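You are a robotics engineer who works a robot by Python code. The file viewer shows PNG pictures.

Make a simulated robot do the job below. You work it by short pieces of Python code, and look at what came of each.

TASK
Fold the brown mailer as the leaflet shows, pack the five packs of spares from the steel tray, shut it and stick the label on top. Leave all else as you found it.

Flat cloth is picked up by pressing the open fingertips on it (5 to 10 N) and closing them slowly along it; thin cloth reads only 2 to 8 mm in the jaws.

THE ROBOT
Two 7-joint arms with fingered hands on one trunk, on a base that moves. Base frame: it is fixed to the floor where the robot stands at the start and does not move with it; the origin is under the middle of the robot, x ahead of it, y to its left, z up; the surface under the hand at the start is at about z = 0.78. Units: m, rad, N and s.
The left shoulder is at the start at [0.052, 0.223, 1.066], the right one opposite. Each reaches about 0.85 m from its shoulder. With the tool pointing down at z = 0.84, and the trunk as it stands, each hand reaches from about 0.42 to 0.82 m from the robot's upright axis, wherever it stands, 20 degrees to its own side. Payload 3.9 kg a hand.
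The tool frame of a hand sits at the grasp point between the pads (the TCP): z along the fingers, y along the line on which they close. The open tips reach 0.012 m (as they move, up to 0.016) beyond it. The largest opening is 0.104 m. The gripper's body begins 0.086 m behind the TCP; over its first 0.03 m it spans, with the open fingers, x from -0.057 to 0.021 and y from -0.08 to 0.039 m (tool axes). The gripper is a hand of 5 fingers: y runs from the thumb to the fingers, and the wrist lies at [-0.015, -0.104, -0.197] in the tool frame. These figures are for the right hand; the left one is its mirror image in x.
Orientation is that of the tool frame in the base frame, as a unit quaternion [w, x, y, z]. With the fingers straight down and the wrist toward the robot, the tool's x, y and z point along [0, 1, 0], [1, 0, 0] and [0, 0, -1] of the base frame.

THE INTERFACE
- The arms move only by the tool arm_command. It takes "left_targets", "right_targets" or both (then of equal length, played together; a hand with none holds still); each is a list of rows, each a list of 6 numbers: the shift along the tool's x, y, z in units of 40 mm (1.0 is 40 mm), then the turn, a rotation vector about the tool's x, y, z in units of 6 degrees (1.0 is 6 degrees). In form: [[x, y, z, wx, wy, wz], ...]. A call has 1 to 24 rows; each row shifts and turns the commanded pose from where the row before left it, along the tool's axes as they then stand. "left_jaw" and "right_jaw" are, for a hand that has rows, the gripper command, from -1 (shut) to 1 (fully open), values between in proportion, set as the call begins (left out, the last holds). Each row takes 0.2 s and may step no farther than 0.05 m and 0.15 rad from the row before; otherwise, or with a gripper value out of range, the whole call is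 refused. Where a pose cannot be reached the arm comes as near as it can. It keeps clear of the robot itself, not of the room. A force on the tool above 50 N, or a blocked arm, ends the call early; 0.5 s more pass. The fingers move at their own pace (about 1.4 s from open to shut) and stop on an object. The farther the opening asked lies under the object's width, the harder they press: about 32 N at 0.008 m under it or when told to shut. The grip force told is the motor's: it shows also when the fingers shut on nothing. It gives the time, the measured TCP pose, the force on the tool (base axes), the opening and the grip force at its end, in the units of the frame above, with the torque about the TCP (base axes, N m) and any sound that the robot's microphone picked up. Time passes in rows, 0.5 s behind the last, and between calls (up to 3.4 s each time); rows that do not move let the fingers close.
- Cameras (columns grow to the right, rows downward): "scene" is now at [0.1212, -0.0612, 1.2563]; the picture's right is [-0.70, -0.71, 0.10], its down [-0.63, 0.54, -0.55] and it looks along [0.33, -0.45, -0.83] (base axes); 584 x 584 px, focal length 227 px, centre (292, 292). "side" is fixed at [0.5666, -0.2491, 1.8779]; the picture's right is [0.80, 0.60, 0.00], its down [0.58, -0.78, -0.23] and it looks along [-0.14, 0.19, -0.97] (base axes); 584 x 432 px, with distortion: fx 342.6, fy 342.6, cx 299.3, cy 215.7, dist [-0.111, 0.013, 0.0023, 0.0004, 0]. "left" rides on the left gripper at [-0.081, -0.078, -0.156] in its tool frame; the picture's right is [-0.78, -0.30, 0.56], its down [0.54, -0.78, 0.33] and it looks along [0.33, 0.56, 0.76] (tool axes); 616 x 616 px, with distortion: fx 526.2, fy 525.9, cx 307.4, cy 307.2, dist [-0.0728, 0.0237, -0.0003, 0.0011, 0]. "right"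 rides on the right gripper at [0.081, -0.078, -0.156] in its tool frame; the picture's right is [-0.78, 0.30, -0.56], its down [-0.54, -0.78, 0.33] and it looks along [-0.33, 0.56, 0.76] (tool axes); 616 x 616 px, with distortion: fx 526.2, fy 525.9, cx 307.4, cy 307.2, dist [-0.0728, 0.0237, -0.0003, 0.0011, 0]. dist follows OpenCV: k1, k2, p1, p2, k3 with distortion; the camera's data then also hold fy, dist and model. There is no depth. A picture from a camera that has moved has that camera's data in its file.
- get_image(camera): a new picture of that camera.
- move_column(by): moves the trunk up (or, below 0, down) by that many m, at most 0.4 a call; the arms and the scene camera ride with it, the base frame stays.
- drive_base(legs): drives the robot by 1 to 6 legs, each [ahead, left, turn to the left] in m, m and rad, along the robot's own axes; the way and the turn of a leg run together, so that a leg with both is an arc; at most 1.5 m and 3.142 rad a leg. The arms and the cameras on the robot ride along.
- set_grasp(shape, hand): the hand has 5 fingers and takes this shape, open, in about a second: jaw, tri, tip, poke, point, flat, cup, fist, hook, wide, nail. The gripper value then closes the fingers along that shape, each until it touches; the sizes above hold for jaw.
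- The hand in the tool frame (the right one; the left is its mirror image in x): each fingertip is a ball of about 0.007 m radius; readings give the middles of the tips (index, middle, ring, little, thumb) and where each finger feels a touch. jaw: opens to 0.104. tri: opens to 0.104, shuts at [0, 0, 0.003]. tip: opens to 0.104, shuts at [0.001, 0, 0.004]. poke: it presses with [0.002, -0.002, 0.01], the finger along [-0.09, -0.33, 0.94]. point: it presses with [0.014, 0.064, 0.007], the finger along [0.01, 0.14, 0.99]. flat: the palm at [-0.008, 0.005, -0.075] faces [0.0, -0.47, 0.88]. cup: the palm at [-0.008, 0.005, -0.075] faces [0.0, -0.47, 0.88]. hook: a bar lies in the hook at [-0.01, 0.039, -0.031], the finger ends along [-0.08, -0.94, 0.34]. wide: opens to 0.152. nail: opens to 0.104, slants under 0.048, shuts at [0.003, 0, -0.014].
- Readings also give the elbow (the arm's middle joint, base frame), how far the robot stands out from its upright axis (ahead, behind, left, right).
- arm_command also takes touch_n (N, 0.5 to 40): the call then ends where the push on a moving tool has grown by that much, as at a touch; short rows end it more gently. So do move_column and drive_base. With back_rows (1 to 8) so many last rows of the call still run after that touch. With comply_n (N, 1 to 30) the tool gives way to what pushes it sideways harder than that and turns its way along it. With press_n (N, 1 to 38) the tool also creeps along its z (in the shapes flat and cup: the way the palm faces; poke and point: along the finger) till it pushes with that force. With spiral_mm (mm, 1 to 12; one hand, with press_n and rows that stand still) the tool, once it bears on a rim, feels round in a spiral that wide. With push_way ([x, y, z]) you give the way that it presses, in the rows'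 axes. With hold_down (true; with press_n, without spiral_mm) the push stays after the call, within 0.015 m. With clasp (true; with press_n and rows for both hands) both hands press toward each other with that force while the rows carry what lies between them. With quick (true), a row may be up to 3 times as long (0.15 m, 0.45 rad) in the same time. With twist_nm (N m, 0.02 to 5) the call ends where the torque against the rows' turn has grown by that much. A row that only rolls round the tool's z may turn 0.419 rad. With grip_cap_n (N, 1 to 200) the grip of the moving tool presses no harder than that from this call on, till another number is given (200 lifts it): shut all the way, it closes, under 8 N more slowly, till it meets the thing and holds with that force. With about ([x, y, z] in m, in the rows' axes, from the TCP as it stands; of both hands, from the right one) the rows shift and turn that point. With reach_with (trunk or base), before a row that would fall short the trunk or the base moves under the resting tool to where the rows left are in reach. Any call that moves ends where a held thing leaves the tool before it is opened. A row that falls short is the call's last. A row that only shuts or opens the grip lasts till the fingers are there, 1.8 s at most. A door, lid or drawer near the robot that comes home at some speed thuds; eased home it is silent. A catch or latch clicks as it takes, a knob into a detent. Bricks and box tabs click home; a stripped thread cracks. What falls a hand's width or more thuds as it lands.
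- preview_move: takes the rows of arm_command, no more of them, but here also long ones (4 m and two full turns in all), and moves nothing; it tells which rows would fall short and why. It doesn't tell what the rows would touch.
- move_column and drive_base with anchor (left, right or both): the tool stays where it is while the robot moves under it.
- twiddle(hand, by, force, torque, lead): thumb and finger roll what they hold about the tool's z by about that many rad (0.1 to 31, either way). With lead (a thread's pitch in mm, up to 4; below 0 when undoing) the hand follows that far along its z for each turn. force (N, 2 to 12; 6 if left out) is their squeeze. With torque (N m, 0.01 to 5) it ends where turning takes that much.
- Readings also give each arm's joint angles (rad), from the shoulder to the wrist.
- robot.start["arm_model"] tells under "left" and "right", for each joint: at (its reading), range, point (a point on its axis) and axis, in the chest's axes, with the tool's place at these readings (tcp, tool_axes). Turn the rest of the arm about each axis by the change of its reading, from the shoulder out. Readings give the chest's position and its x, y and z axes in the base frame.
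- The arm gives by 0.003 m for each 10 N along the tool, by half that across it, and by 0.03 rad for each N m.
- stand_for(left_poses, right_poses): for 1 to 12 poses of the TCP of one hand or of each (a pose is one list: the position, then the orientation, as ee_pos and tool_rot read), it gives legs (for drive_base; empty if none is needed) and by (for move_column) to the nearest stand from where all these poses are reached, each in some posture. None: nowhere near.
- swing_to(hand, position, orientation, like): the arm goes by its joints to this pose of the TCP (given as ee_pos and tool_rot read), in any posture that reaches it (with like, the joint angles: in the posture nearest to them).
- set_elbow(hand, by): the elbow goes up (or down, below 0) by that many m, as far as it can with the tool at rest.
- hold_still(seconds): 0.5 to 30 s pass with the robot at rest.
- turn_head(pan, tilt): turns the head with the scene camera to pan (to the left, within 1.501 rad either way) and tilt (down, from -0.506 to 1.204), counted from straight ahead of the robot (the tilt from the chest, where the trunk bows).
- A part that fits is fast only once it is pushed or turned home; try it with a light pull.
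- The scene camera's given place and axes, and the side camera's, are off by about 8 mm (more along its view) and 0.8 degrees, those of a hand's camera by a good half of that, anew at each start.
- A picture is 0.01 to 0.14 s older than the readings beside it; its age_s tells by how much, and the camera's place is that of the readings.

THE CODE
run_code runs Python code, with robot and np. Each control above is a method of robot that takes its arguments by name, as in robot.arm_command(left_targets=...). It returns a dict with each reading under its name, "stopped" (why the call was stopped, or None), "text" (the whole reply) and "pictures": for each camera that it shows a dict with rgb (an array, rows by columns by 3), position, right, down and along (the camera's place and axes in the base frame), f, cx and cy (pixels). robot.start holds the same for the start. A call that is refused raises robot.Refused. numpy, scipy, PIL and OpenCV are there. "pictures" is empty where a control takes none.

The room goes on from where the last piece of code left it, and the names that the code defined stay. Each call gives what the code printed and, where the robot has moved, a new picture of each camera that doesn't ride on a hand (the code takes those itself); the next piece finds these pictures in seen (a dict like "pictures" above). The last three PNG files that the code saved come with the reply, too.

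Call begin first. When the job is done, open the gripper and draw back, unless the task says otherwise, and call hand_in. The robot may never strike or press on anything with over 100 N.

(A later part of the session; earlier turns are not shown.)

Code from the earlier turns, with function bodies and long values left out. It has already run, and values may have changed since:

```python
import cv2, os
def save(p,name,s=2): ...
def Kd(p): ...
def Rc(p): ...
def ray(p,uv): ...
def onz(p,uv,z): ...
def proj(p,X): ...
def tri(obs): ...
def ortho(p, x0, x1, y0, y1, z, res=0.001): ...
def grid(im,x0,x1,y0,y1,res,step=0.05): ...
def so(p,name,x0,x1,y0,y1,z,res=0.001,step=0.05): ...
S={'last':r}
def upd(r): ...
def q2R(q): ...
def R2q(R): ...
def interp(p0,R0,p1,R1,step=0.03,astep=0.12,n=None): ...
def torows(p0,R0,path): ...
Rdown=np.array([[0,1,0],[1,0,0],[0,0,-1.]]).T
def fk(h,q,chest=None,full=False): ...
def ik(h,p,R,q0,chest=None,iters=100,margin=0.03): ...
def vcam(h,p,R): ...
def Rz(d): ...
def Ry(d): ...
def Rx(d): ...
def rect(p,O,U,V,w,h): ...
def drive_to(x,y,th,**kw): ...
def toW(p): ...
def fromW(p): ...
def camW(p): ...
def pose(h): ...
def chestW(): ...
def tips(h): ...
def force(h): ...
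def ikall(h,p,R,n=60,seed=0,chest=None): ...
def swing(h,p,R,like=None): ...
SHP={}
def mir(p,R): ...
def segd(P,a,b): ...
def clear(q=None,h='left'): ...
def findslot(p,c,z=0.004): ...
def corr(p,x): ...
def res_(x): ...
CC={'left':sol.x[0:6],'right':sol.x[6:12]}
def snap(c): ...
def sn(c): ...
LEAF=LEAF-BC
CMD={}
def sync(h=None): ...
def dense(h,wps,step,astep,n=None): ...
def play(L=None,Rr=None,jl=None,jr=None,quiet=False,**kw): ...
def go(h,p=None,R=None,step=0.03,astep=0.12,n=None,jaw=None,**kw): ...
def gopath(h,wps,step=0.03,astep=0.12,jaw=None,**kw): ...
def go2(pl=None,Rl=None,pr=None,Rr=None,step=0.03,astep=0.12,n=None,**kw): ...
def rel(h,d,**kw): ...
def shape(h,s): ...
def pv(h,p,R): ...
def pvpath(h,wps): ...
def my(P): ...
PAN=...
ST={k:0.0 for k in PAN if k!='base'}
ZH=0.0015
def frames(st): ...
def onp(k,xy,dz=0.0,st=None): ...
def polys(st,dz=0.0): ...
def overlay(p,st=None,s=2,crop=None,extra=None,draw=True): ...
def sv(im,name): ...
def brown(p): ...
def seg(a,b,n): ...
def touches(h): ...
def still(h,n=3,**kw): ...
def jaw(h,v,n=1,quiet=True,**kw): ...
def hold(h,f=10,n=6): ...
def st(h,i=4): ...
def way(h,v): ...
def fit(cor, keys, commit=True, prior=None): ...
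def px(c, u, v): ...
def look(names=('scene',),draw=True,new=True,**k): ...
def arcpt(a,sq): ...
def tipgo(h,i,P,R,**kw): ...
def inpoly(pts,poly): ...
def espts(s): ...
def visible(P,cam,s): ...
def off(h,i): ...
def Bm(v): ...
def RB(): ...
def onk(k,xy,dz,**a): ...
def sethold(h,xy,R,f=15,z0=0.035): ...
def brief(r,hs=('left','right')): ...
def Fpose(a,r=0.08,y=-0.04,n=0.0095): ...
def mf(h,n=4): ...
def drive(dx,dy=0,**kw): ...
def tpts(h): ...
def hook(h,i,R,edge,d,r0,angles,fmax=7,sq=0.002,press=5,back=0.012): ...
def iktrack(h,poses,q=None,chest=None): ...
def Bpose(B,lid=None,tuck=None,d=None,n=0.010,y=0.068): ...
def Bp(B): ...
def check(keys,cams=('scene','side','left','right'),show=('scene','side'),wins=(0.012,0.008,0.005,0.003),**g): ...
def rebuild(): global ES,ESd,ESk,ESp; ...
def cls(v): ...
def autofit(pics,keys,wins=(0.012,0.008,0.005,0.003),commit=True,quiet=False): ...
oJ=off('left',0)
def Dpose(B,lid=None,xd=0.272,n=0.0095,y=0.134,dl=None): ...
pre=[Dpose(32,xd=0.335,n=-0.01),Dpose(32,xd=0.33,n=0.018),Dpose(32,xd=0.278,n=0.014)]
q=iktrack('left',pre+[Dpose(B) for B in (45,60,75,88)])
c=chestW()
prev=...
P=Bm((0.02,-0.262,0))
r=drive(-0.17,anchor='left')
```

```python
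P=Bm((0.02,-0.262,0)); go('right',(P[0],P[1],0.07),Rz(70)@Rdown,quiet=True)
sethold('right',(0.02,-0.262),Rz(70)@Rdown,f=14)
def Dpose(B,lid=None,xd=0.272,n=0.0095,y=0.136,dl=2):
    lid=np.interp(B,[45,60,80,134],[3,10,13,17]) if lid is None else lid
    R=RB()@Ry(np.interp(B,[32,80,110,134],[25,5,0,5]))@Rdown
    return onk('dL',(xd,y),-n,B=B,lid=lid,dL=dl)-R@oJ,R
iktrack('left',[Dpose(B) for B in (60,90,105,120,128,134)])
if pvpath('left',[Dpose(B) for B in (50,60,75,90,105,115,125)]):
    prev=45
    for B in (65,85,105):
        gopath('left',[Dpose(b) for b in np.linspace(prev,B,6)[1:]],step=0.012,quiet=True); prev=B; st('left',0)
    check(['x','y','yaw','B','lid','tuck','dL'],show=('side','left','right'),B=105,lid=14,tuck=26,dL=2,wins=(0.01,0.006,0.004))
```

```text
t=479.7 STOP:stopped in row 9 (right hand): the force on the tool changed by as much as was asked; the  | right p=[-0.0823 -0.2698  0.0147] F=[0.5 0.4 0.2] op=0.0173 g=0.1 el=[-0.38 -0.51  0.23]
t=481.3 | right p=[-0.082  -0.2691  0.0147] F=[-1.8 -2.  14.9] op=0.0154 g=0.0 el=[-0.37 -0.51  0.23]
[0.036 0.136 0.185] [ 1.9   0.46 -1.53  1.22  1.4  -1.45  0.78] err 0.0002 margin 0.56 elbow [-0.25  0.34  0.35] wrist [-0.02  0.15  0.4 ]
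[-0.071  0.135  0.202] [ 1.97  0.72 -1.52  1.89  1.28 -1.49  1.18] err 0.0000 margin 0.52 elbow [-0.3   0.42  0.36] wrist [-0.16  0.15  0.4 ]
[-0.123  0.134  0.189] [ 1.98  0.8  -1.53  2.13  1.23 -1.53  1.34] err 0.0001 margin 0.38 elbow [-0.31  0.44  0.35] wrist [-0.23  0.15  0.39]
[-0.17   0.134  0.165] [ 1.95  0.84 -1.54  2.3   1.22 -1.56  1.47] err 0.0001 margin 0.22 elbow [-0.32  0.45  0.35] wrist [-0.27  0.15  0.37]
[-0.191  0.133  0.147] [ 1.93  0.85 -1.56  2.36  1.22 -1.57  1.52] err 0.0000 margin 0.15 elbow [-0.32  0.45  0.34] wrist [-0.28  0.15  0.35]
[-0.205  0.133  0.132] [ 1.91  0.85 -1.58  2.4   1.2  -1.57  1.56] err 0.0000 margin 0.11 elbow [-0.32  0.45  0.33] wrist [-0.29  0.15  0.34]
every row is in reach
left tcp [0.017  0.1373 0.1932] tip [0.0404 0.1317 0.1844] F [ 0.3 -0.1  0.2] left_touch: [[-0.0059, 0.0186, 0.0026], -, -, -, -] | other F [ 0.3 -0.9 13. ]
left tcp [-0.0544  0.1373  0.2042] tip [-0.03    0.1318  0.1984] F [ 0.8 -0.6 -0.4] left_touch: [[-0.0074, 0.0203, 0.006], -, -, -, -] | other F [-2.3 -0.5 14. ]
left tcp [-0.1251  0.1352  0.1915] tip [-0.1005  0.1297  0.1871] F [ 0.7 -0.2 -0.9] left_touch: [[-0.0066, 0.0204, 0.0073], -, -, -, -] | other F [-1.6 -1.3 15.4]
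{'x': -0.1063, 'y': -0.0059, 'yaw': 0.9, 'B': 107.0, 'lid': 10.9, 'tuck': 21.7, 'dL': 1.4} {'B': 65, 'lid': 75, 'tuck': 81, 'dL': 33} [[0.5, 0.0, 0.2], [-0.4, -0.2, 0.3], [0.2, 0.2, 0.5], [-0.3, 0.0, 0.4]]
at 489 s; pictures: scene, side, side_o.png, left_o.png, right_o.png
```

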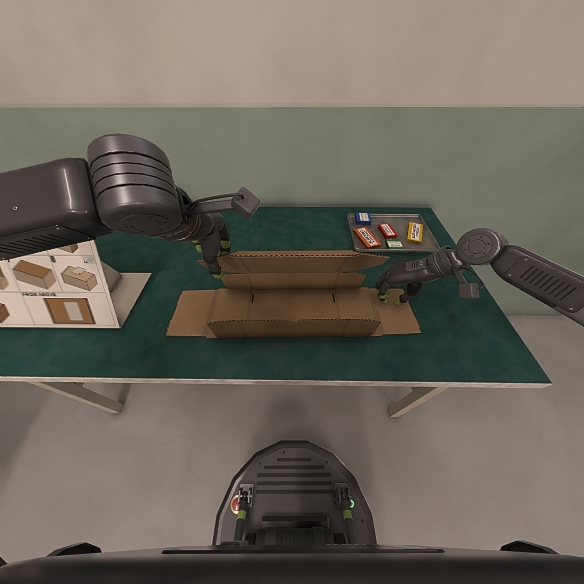

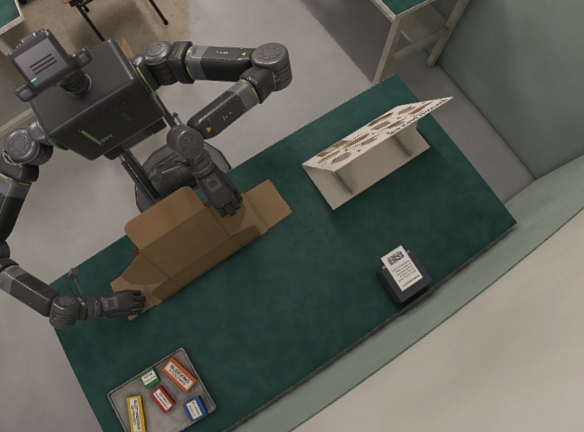

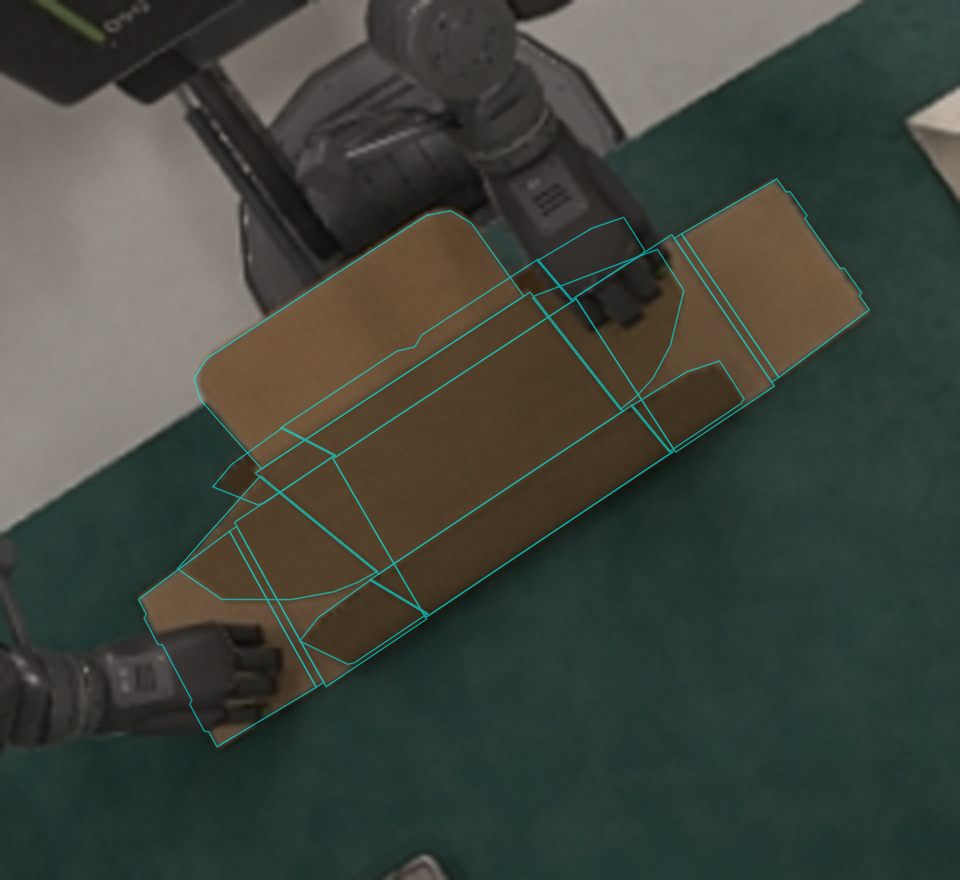

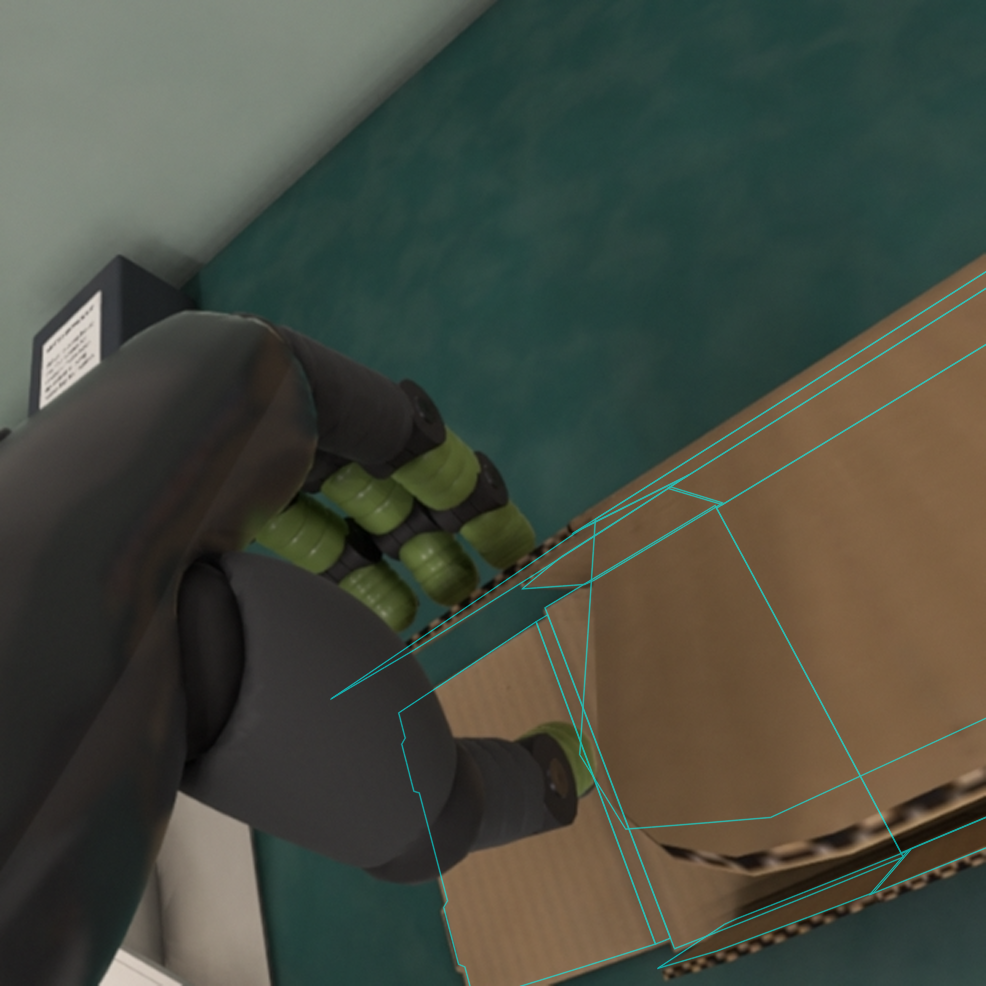

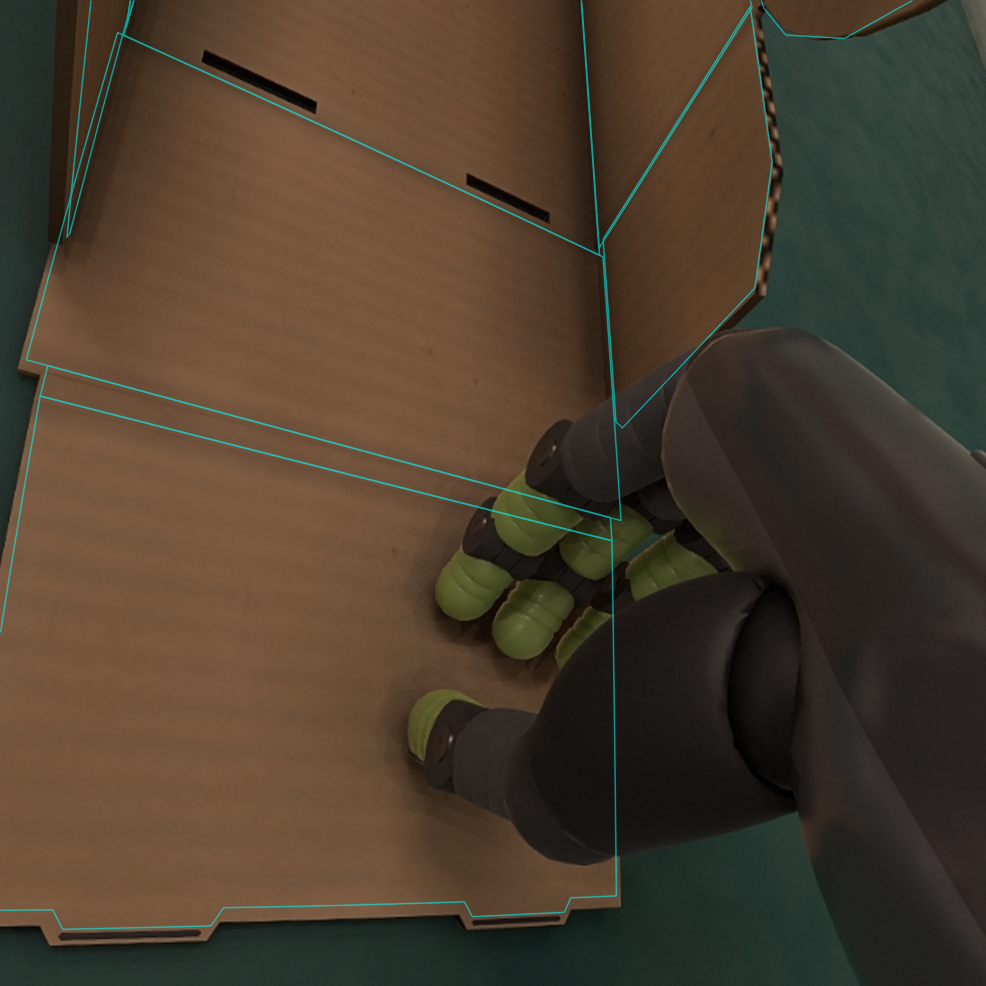

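```python
gopath('left',[Dpose(b,lid=13) for b in np.linspace(107,130,7)[1:]],step=0.012,quiet=True); st('left',0)
check(['x','y','yaw','B','lid','tuck','dL'],show=(),B=130,lid=13,tuck=24,dL=2,wins=(0.01,0.006,0.004))
gopath('left',[Dpose(b,lid=l,dl=0) for b,l in zip(np.linspace(130,82,11)[1:],np.linspace(12,3,10))],step=0.012,quiet=True); st('left',0)
check(['x','y','yaw','B','lid','tuck','dL'],show=('side','left','right'),B=88,lid=5,tuck=24,dL=0,wins=(0.015,0.01,0.006,0.004))
```

```text
left tcp [-0.196   0.1354  0.147 ] tip [-0.1717  0.13    0.1412] F [1.2 0.6 1.2] left_touch: [[-0.0072, 0.0243, 0.0099], [0.0069, 0.0242, 0.0119], -, -, -] | other F [ 0.1 -0.7 13.5]
{'x': -0.1066, 'y': -0.0058, 'yaw': 0.8, 'B': 127.3, 'lid': 17.8, 'tuck': 21.9, 'dL': 5.1} {'B': 91, 'lid': 71, 'tuck': 52, 'dL': 27} [[0.3, -0.3, -0.2], [-0.7, -0.1, 0.2], [0.6, 0.1, 0.6], [-0.3, 0.3, 0.8]]
left tcp [-0.0251  0.1367  0.2023] tip [-0.0008  0.1311  0.1962] F [-0.1  0.6 -0.7] None | other F [ 0.2  0.7 15. ]
{'x': -0.1062, 'y': -0.006, 'yaw': 0.8, 'B': 89.4, 'lid': 7.8, 'tuck': 26.1, 'dL': 0.5} {'B': 64, 'lid': 63, 'tuck': 87, 'dL': 22} [[0.0, -0.1, -1.5], [-0.5, -0.0, 0.1], [0.8, 0.1, 0.3], [-0.3, 0.0, -0.2]]
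at 496 s; pictures: scene, side, side_o.png, left_o.png, right_o.png
```

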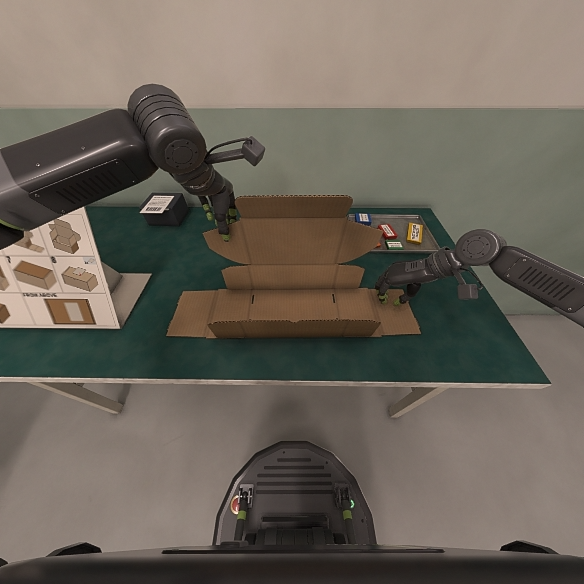

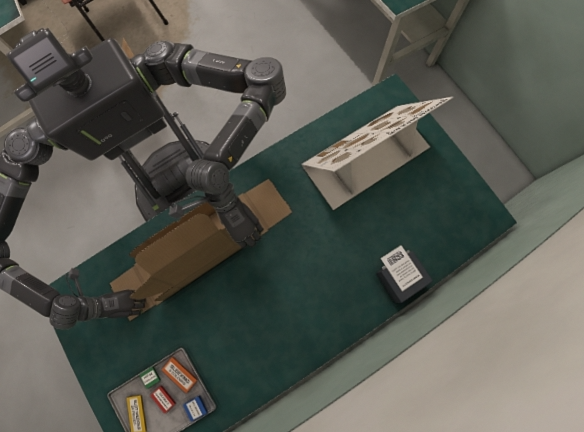

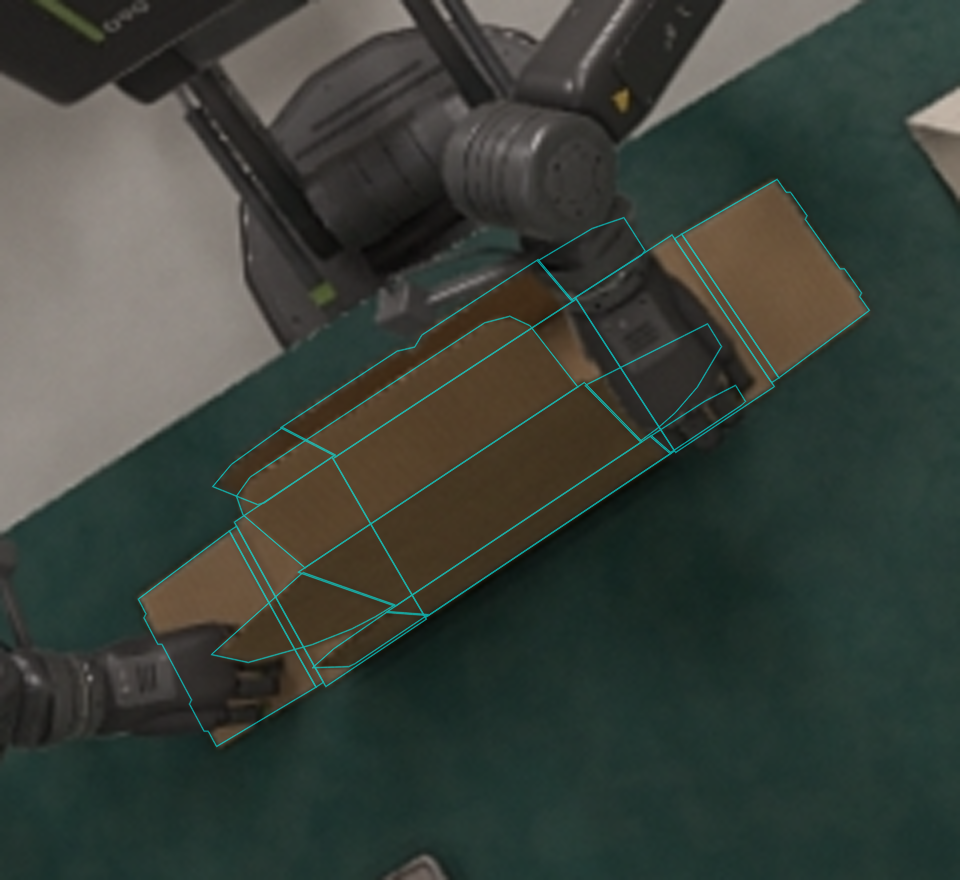

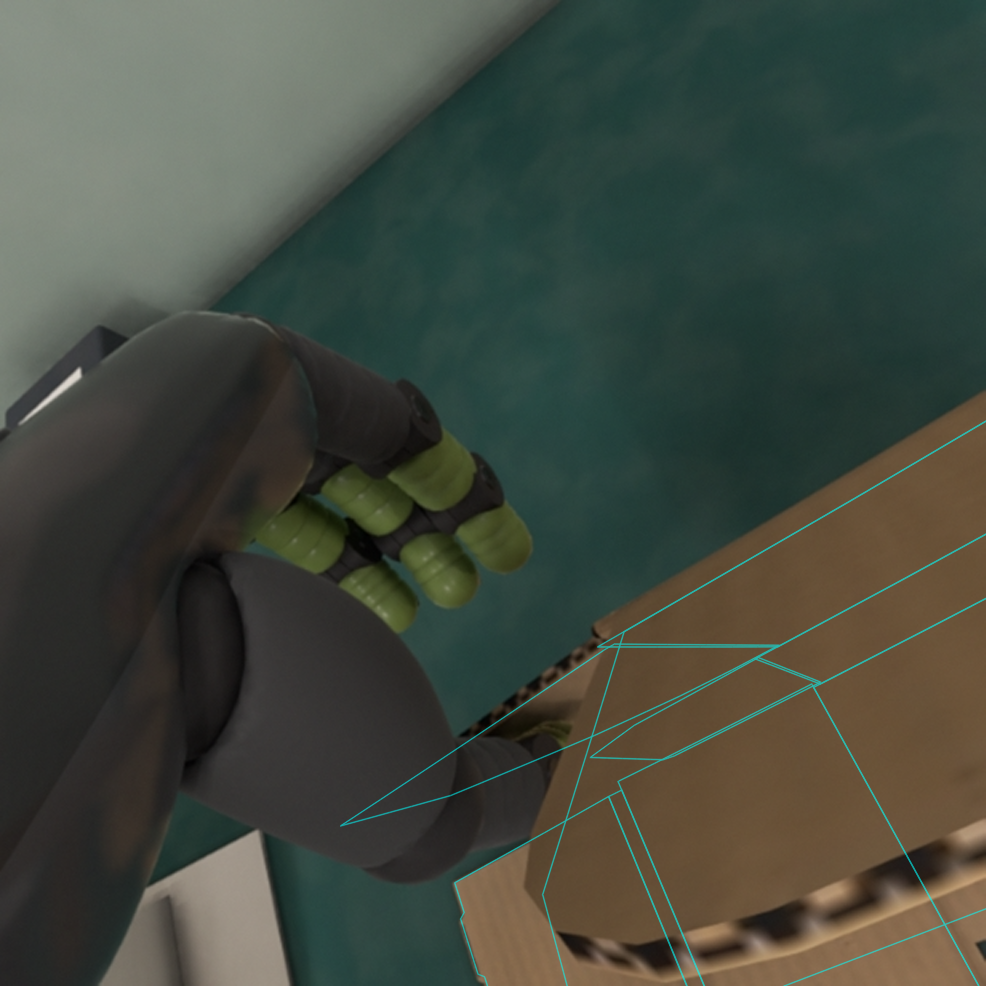

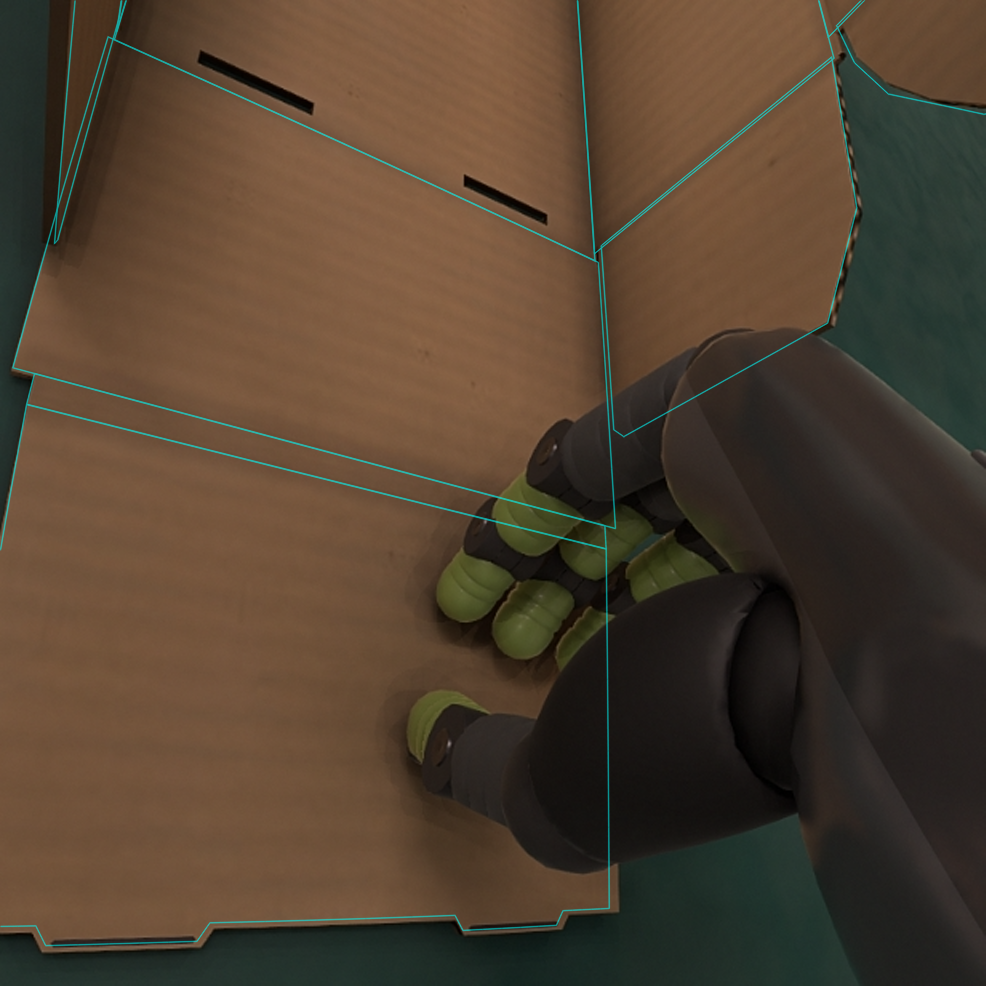

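```python
rel('left',(0.0,0.0,0.06),step=0.01,quiet=True)
go('left',(-0.08,0.22,0.27),Rz(-40)@Rdown,quiet=True); print(clear())
def bp(key,uv,xt):
    p,(pp,RR),tp=SHP[key]; p=corr(p,CC['left']); v=RR.T@ray(p,uv)[0]; o=RR.T@(p['position']-pp)
    return o+v*(xt-o[0])/v[0]
def c2(u,v): return (300+(u%600)/2-.25,100+(v%600)/2-.25)
def c16(u,v): return (200+(u%640)/1.6,(v%640)/1.6)
for nm,key,pts in [('point idx',('point',None),[(c2(725,768),0.008),(c2(727,922),0.011),(c2(748,1010),0.013),(c2(772,1053),0.014)]),
  ('point th',('point',None),[(c16(1005,775),0.005),(c2(900,735),0.016),(c2(868,868),0.018),(c2(815,928),0.0175)]),
  ('tip idx',('tip',-0.5),[(c2(722,160),0.008),(c2(803,302),0.004),(c2(875,355),0.002),(c2(925,373),0.0005)]),
  ('tip th',('tip',-0.5),[(c16(1020,775),0.005),(c2(1000,85),0.004),(c2(1045,217),0.002),(c2(1048,295),0)]),
  ('curl',('nail',-0.2),[(c2(220,298),-0.009),(c2(305,243),-0.009),(c2(292,177),-0.009)]),
  ('nail idx',('nail',-0.2),[(c2(125,170),0.008),(c2(127,318),0.004),(c2(207,358),0.002),(c2(260,339),0)]),
  ('nail th',('nail',-0.2),[(c2(425,60),0.004),(c2(510,153),0.002),(c2(441,222),0)]),
  ('poke idx',('poke',None),[(c2(130,765),0.008),(c2(243,872),0.004),(c2(317,925),0.002),(c2(362,953),0)]),
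  ('poke th',('poke',None),[(c2(410,685),0.01),(c2(380,828),0.012),(c2(288,819),0.01)]),
  ('back',('point',None),[(c16(872,912),0),(c16(905,790),0),(c16(945,680),0),(c16(1090,690),0),(c16(1010,660),0)])]:
    print(nm,[bp(key,uv,xt).round(3).tolist() for uv,xt in pts])
check(['x','y','yaw','F','B','lid','tuck','dL'],show=('scene','left'),wins=(0.01,0.006,0.004))
```

```text
0.168
point idx [[0.008, 0.031, -0.075], [0.011, 0.055, -0.04], [0.013, 0.064, -0.015], [0.014, 0.065, -0.001]]
point th [[0.005, -0.026, -0.096], [0.016, -0.013, -0.056], [0.018, 0.013, -0.032], [0.018, 0.033, -0.026]]
tip idx [[0.008, 0.03, -0.078], [0.004, 0.035, -0.032], [0.002, 0.027, -0.008], [0.001, 0.019, 0.004]]
tip th [[0.005, -0.03, -0.094], [0.004, -0.039, -0.051], [0.002, -0.031, -0.016], [0.0, -0.02, 0.003]]
curl [[-0.009, 0.033, -0.029], [-0.009, 0.004, -0.029], [-0.009, -0.003, -0.046]]
nail idx [[0.008, 0.031, -0.075], [0.004, 0.056, -0.04], [0.002, 0.044, -0.018], [0.0, 0.028, -0.014]]
nail th [[0.004, -0.047, -0.053], [0.002, -0.052, -0.021], [0.0, -0.029, -0.015]]
poke idx [[0.008, 0.029, -0.075], [0.004, 0.021, -0.033], [0.002, 0.013, -0.009], [0.0, 0.007, 0.005]]
poke th [[0.01, -0.041, -0.05], [0.012, -0.016, -0.024], [0.01, 0.002, -0.039]]
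back [[0.0, 0.036, -0.088], [0.0, 0.003, -0.114], [0.0, -0.027, -0.133], [0.0, -0.06, -0.102], [0.0, -0.046, -0.125]]
{'x': -0.1064, 'y': -0.006, 'yaw': 0.9, 'F': 84.2, 'B': 88.9, 'lid': 8.1, 'tuck': 25.7, 'dL': 0.9} {'F': 56, 'B': 79, 'lid': 80, 'tuck': 94, 'dL': 57} [[0.0, 0.0, -1.5], [-0.4, -0.3, 0.2], [0.7, 0.3, 0.5], [-0.3, 0.0, -0.2]]
at 500 s; pictures: scene, side, scene_o.png, left_o.png
```

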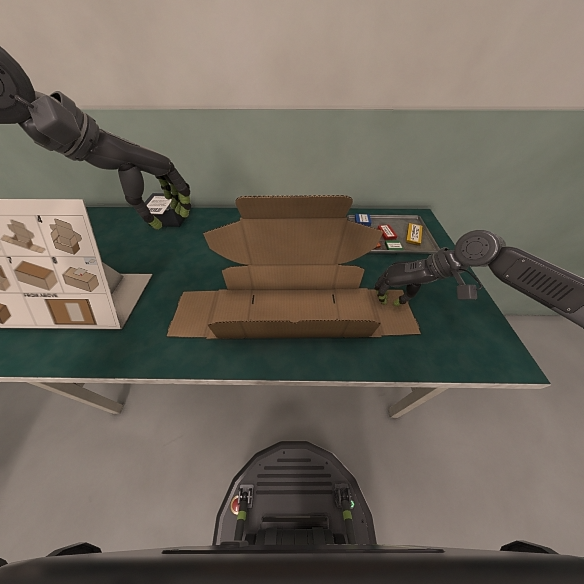

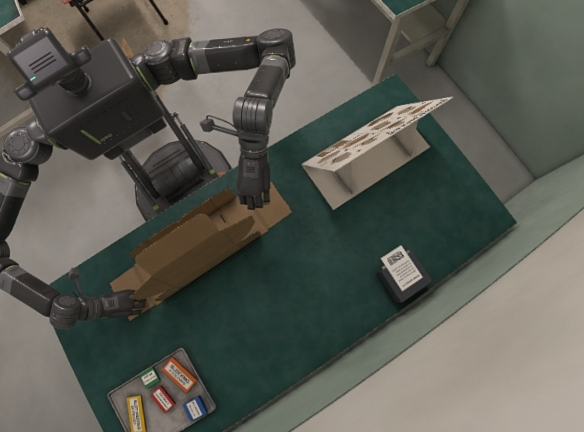

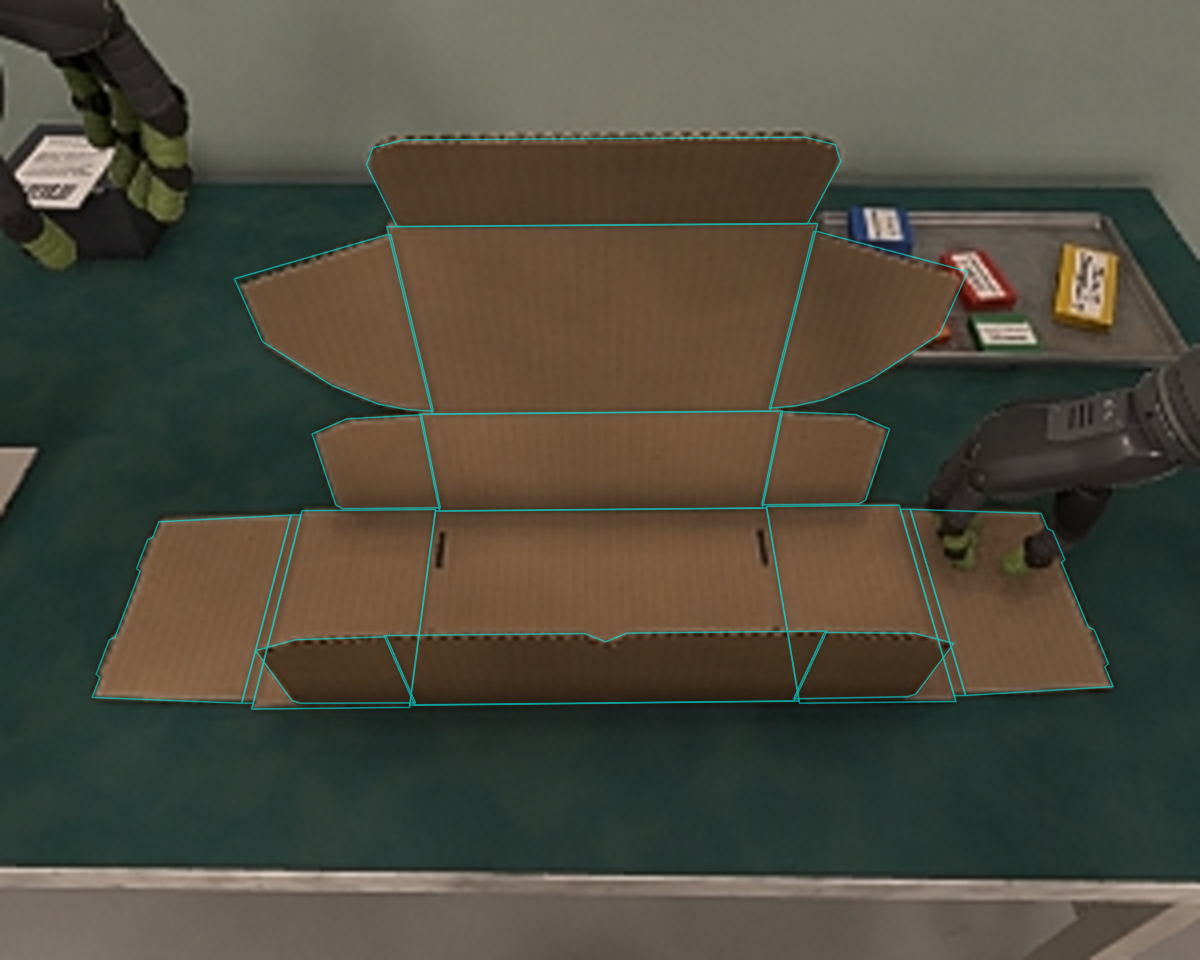

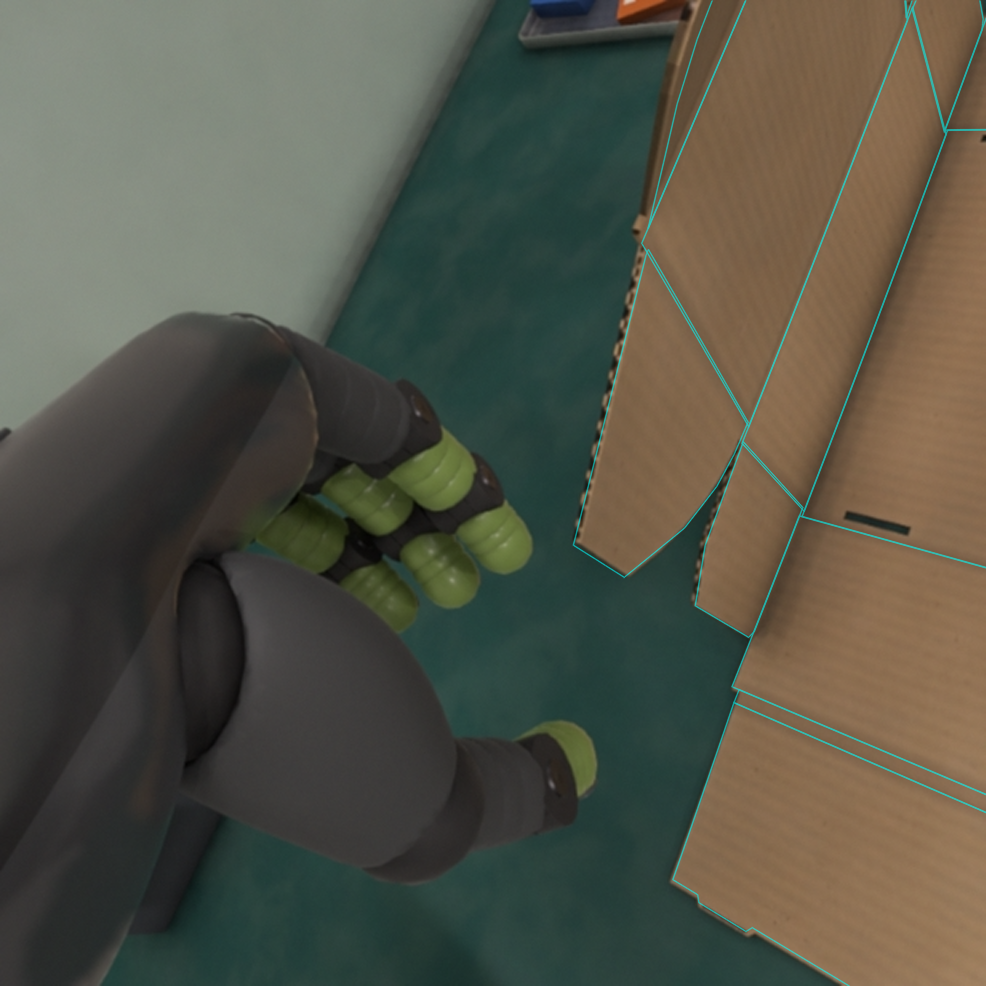

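```python
MCP=np.array([[0.008,0.030,-0.076],[-0.011,0.033,-0.075],[-0.030,0.028,-0.078],[-0.047,0.020,-0.086]])
def chain(pts,rs,name,n=4):
    o=[]
    for i in range(len(pts)-1):
        for t in np.linspace(0,1,n,endpoint=False): o.append((name,np.array(pts[i])*(1-t)+np.array(pts[i+1])*t,rs[i]*(1-t)+rs[i+1]*t))
    o.append((name+'_tip',np.array(pts[-1]),rs[-1])); return o
def warp(tpl,root,tip):
    z=[complex(a,b) for a,b in tpl]; k=(complex(tip[1],tip[2])-complex(root[1],root[2]))/(z[-1]-z[0]); n=len(z)
    return [np.array([root[0]+(tip[0]-root[0])*min(1,i/(n-1)*1.3),*(lambda w:(w.real,w.imag))(complex(root[1],root[2])+(z[i]-z[0])*k)]) for i in range(n)]
T_F={'jaw':[(0.030,-0.078),(0.035,-0.032),(0.027,-0.008),(0.019,0.004)],'point':[(0.031,-0.075),(0.055,-0.04),(0.064,-0.015),(0.065,-0.001)],
 'nail':[(0.031,-0.075),(0.056,-0.04),(0.044,-0.018),(0.028,-0.014)],'curl':[(0.033,-0.075),(0.033,-0.029),(0.004,-0.029),(-0.003,-0.046)],
 'flat':[(0,0),(0.044,0),(0.070,0),(0.084,0)],'poke':[(0.029,-0.075),(0.021,-0.033),(0.013,-0.009),(0.007,0.005)]}
T_T={'jaw':[(-0.030,-0.094),(-0.039,-0.051),(-0.031,-0.016),(-0.02,0.003)],'point':[(-0.026,-0.096),(-0.013,-0.056),(0.013,-0.032),(0.033,-0.026)],
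 'nail':[(-0.03,-0.094),(-0.047,-0.053),(-0.052,-0.021),(-0.029,-0.015)],'poke':[(-0.03,-0.094),(-0.041,-0.05),(-0.016,-0.024),(0.002,-0.039)],'flat':[(0,0),(0.044,0),(0.079,0),(0.1,0)]}
def handmodel(h,sh=None,tp=None):
    sh=S['last'][h+'_shape'] if sh is None else sh
    if tp is None:
        tp=np.array(S['last'][h+'_fingertips'],float)
        if h=='left': tp=tp*[-1,1,1]
    tp=np.array(tp,float); o=[]
    for i,nm in enumerate(('index','middle','ring','little')):
        if tp[i][2]<-0.036 and tp[i][1]<0.01: t='curl'
        else: t={'point':'point','nail':'nail','hook':'nail','flat':'flat','poke':'poke'}.get(sh,'jaw')
        o+=chain(warp(T_F[t],MCP[i],tp[i]),[0.0105,0.0085,0.0075,0.007],nm)
    o+=chain(warp(T_T[{'point':'point','nail':'nail','hook':'flat','flat':'flat','poke':'poke','fist':'poke'}.get(sh,'jaw')],(0.005,-0.029,-0.095),tp[4]),[0.018,0.012,0.0095,0.008],'thumb')
    for m in MCP: o+=chain([m+[0,-0.01,-0.006],np.array([-0.017+(m[0]+0.018)*0.45,-0.04,-0.118])],[0.013,0.024],'palm',5)
    o+=chain([(-0.015,-0.048,-0.125),(-0.015,-0.075,-0.16),(-0.015,-0.104,-0.197)],[0.03,0.036,0.055],'wrist')
    o+=chain([(0.0,-0.075,-0.16),(0.075,-0.085,-0.166)],[0.008,0.008],'boom'); o.append(('cam',np.array([0.086,-0.086,-0.167]),0.024))
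    N=np.array([a[0] for a in o]); C=np.array([a[1] for a in o]); Rr=np.array([a[2] for a in o])
    return N,(C*[-1,1,1] if h=='left' else C),Rr
def pdist(Q,poly):
    poly=np.array(poly,float); d=np.full(len(Q),9.)
    for i in range(len(poly)):
        a,b=poly[i],poly[(i+1)%len(poly)]; t=np.clip((Q[:,:2]-a)@(b-a)/((b-a)@(b-a)),0,1); d=np.minimum(d,np.linalg.norm(Q[:,:2]-a-t[:,None]*(b-a),axis=1))
    d[inpoly(Q[:,:2],poly)]=0
    return np.hypot(d,Q[:,2]-ZH)-0.0015
def coll(hm,p,R,st=None,thr=0.008,other=None,**ang):
    s=dict(ST if st is None else st); s.update(ang); N,C,Rr=hm; X=C@R.T+p; T=frames(s); out=[]
    for k in PAN:
        d=pdist((X-T[k][1])@T[k][0],PAN[k][3])-Rr
        for nm in np.unique(N[d<thr]): out.append((k,str(nm),round(float(d[N==nm].min())*1000,1)))
    d=X[:,2]-Rr
    if d.min()<thr: out.append(('table',str(N[d.argmin()]),round(d.min()*1000,1)))
    d=np.linalg.norm(X[:,None]-LEAF[None],axis=2).min(1)-Rr
    if d.min()<0.03: out.append(('LEAFLET',str(N[d.argmin()]),round(d.min()*1000,1)))
    if other is not None:
        hm2,p2,R2=other; X2=hm2[1]@R2.T+p2; d=np.linalg.norm(X[:,None]-X2[None],axis=2)-Rr[:,None]-hm2[2][None]
        i,j=np.unravel_index(d.argmin(),d.shape)
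        if d.min()<0.02: out.append(('OTHER '+str(hm2[0][j]),str(N[i]),round(d.min()*1000,1)))
    return out
def drawhand(p,h,name,s=1.6):
    N,C,Rr=handmodel(h); pp,R=pose(h); X=C@R.T+pp; im=cv2.resize(p['rgb'],None,fx=s,fy=s,interpolation=cv2.INTER_CUBIC); ov=im.copy()
    z=((X-p['position'])@Rc(p))[:,2]
    for u,r_,zz in zip(proj(p,X),Rr,z):
        if zz>0.05 and abs(u).max()<2000: cv2.circle(ov,tuple(((u+.5)*s).astype(int)),int(r_/zz*p['f']*s),(255,255,0),1)
    sv(cv2.addWeighted(ov,.5,im,.5,0),name)
shape('left','point')
drawhand(snap('scene'),'left','a.png',2.2)
hmL=handmodel('left'); oP=off('left',0); print(S['last']['left_fingertips'])
def Epose(k,a,h,o,yaw,tilt,r=0.058,z=0.055,n=0.0085,roll=0,**kw):
    sx=1 if k[1]=='B' else -1; sy=1 if k[2]=='L' else -1
    R=RB()@Rz(yaw)@Ry(tilt)@Rx(roll)@Rdown
    return onk(k,(sx*(0.0765+z),sy*(0.114+r)),-n,**{k:a},**kw)-R@o,R
def eBL(a,**kw): return Epose('eBL',a,'left',oP,np.interp(a,[0,50,90,130],[-70,-35,-10,-10]),np.interp(a,[0,50,90,130],[-35,-25,-5,0]),**kw)
for a in range(0,135,15): print(a,coll(hmL,*eBL(a),eBL=a))
iktrack('left',[eBL(a) for a in (0,30,60,90,130)])
```

```text
[[-0.0136, 0.0636, -0.0012], [0.0086, -0.007, -0.0563], [0.0247, -0.0097, -0.0593], [0.0357, -0.0095, -0.0623], [-0.0181, 0.033, -0.026]]
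0 [('eBL', 'index', -4.6), ('eBL', 'index_tip', 0.0), ('LEAFLET', 'wrist_tip', np.float64(-44.3))]
15 [('eBL', 'index', -3.3), ('eBL', 'index_tip', -0.0), ('LEAFLET', 'wrist_tip', np.float64(11.6))]
30 [('eBL', 'index', -2.2), ('eBL', 'index_tip', 0.0)]
45 [('eBL', 'index', -1.0), ('eBL', 'index_tip', 0.0)]
60 [('eBL', 'index', 0.0), ('eBL', 'index_tip', 0.0)]
75 [('eBL', 'index', 0.1), ('eBL', 'index_tip', -0.0)]
90 [('eBL', 'index', 0.2), ('eBL', 'index_tip', 0.0)]
105 [('eBL', 'index', 0.2), ('eBL', 'index_tip', 0.0)]
120 [('eBL', 'index', 0.2), ('eBL', 'index_tip', -0.0)]
[-0.029  0.22   0.019] [ 1.03  0.94 -1.04  1.28  2.5  -0.93 -1.52] err 0.0001 margin 0.36 elbow [-0.38  0.47  0.17] wrist [-0.09  0.41  0.12]
[-0.08   0.213  0.025] [ 1.13  1.24 -1.36  1.86  2.15 -0.25 -0.92] err 0.0002 margin 0.66 elbow [-0.44  0.52  0.23] wrist [-0.19  0.36  0.15]
[-0.123  0.185  0.034] [ 1.47  1.24 -1.72  2.24  0.38 -0.61  1.12] err 0.0000 margin 0.27 elbow [-0.43  0.52  0.26] wrist [-0.26  0.28  0.18]
[-0.149  0.14   0.051] [ 1.58  0.93 -1.65  2.32  0.67 -1.29  1.37] err 0.0000 margin 0.19 elbow [-0.34  0.47  0.27] wrist [-0.27  0.17  0.24]
[-0.141  0.101  0.056] [ 1.62  0.77 -1.62  2.21  0.82 -1.36  1.37] err 0.0001 margin 0.30 elbow [-0.3   0.43  0.27] wrist [-0.24  0.13  0.25]
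at 501 s; pictures: scene, side, a.png
```

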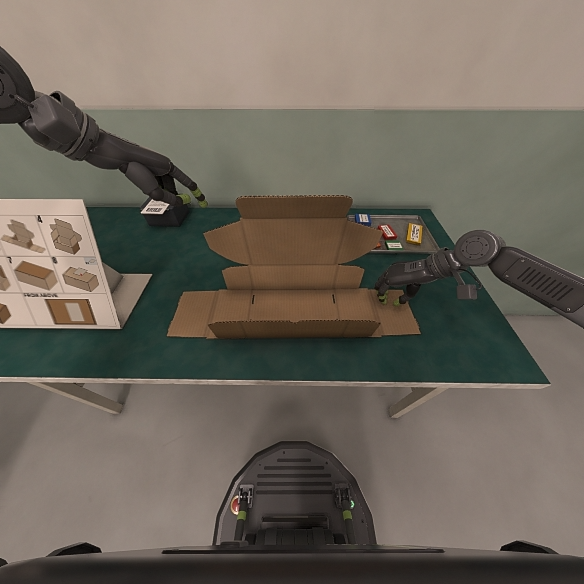

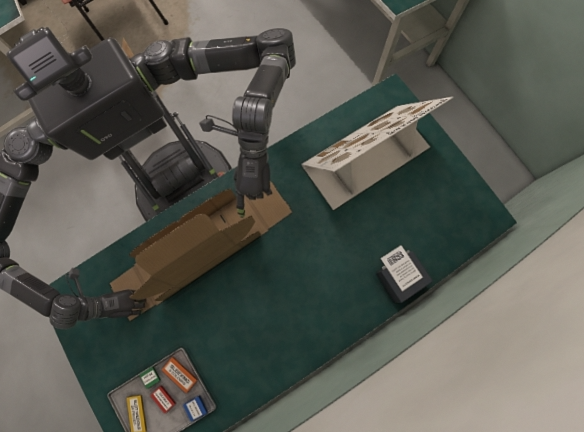

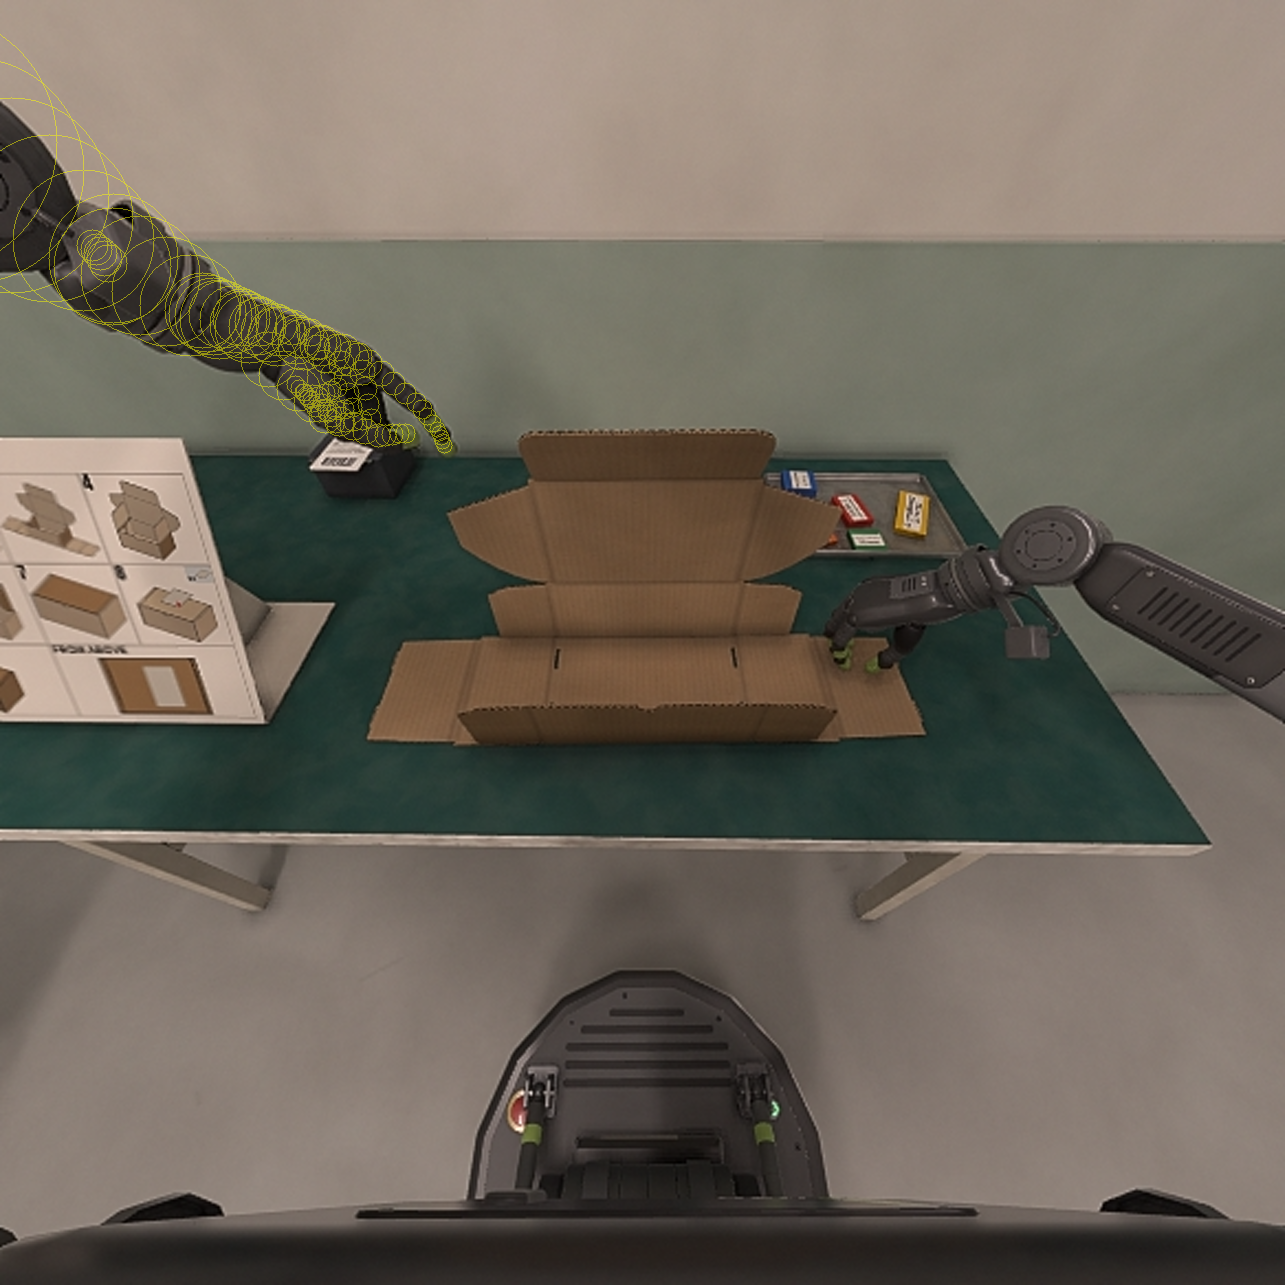

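```python
p=sn('scene'); print(onz(p,[(392,415),(122,412)],-0.78))
rel('right',(0,0,0.06),quiet=True); go('right',(-0.16,-0.24,0.17),Rz(20)@Rdown,quiet=True)
shape('right','tri'); jaw('right',-0.2,4)
def pinchF(y=-0.03,h='right',z=0.07):
    P=onp('F',(-0.0765-z,y)); R=RB()@Rdown
    print(coll(handmodel(h),P,R))
    go(h,P+[0,0,0.06],R,quiet=True); go(h,P,R,step=0.012,quiet=True)
    jaw(h,-1,6,grip_cap_n=10,quiet=False); print(touches(h))
pinchF()
p0,R0=CMD['right']
go('right',p0+[0.03,-0.125,0],Rz(-0.9)@R0,step=0.006)
go('right',p0+[0.072,-0.125,0],step=0.005)
jaw('right',-0.2,4); rel('right',(0,0,0.07),quiet=True)
go('right',(-0.2,-0.33,0.2),Rz(30)@Rdown,quiet=True)
go('left',(-0.17,0.2,0.25),Rz(-40)@Rdown,quiet=True)
ST['x']+=0.06; ST['y']-=0.125; ST['yaw']=0; ST['F']=90
look(('scene','side'))
```

```text
[[-0.201  -0.5056 -0.78  ]
 [-0.1929  0.8604 -0.78  ]]
[('F', 'ring', 6.2)]
t=514.9 | right p=[-0.1888 -0.0374  0.063 ] F=[ 1.2 -0.7 -0.7] op=0.0002 g=9.8 el=[-0.24 -0.35  0.26]
right_touch: [[0.0088, 0.0009, 0.0052], [-0.0089, 0.001, 0.0041], -, -, [0.0011, -0.0028, 0.0024]]
t=519.8 | right p=[-0.16   -0.1608  0.0629] F=[0.4 1.4 0.3] op=0.0015 g=9.9 el=[-0.32 -0.47  0.27]
t=522.2 | right p=[-0.1169 -0.1602  0.0625] F=[-1.3  0.9 -0.8] op=0.0015 g=10.1 el=[-0.31 -0.47  0.27]
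at 529 s; pictures: scene, side, scene_o.png, side_o.png
```

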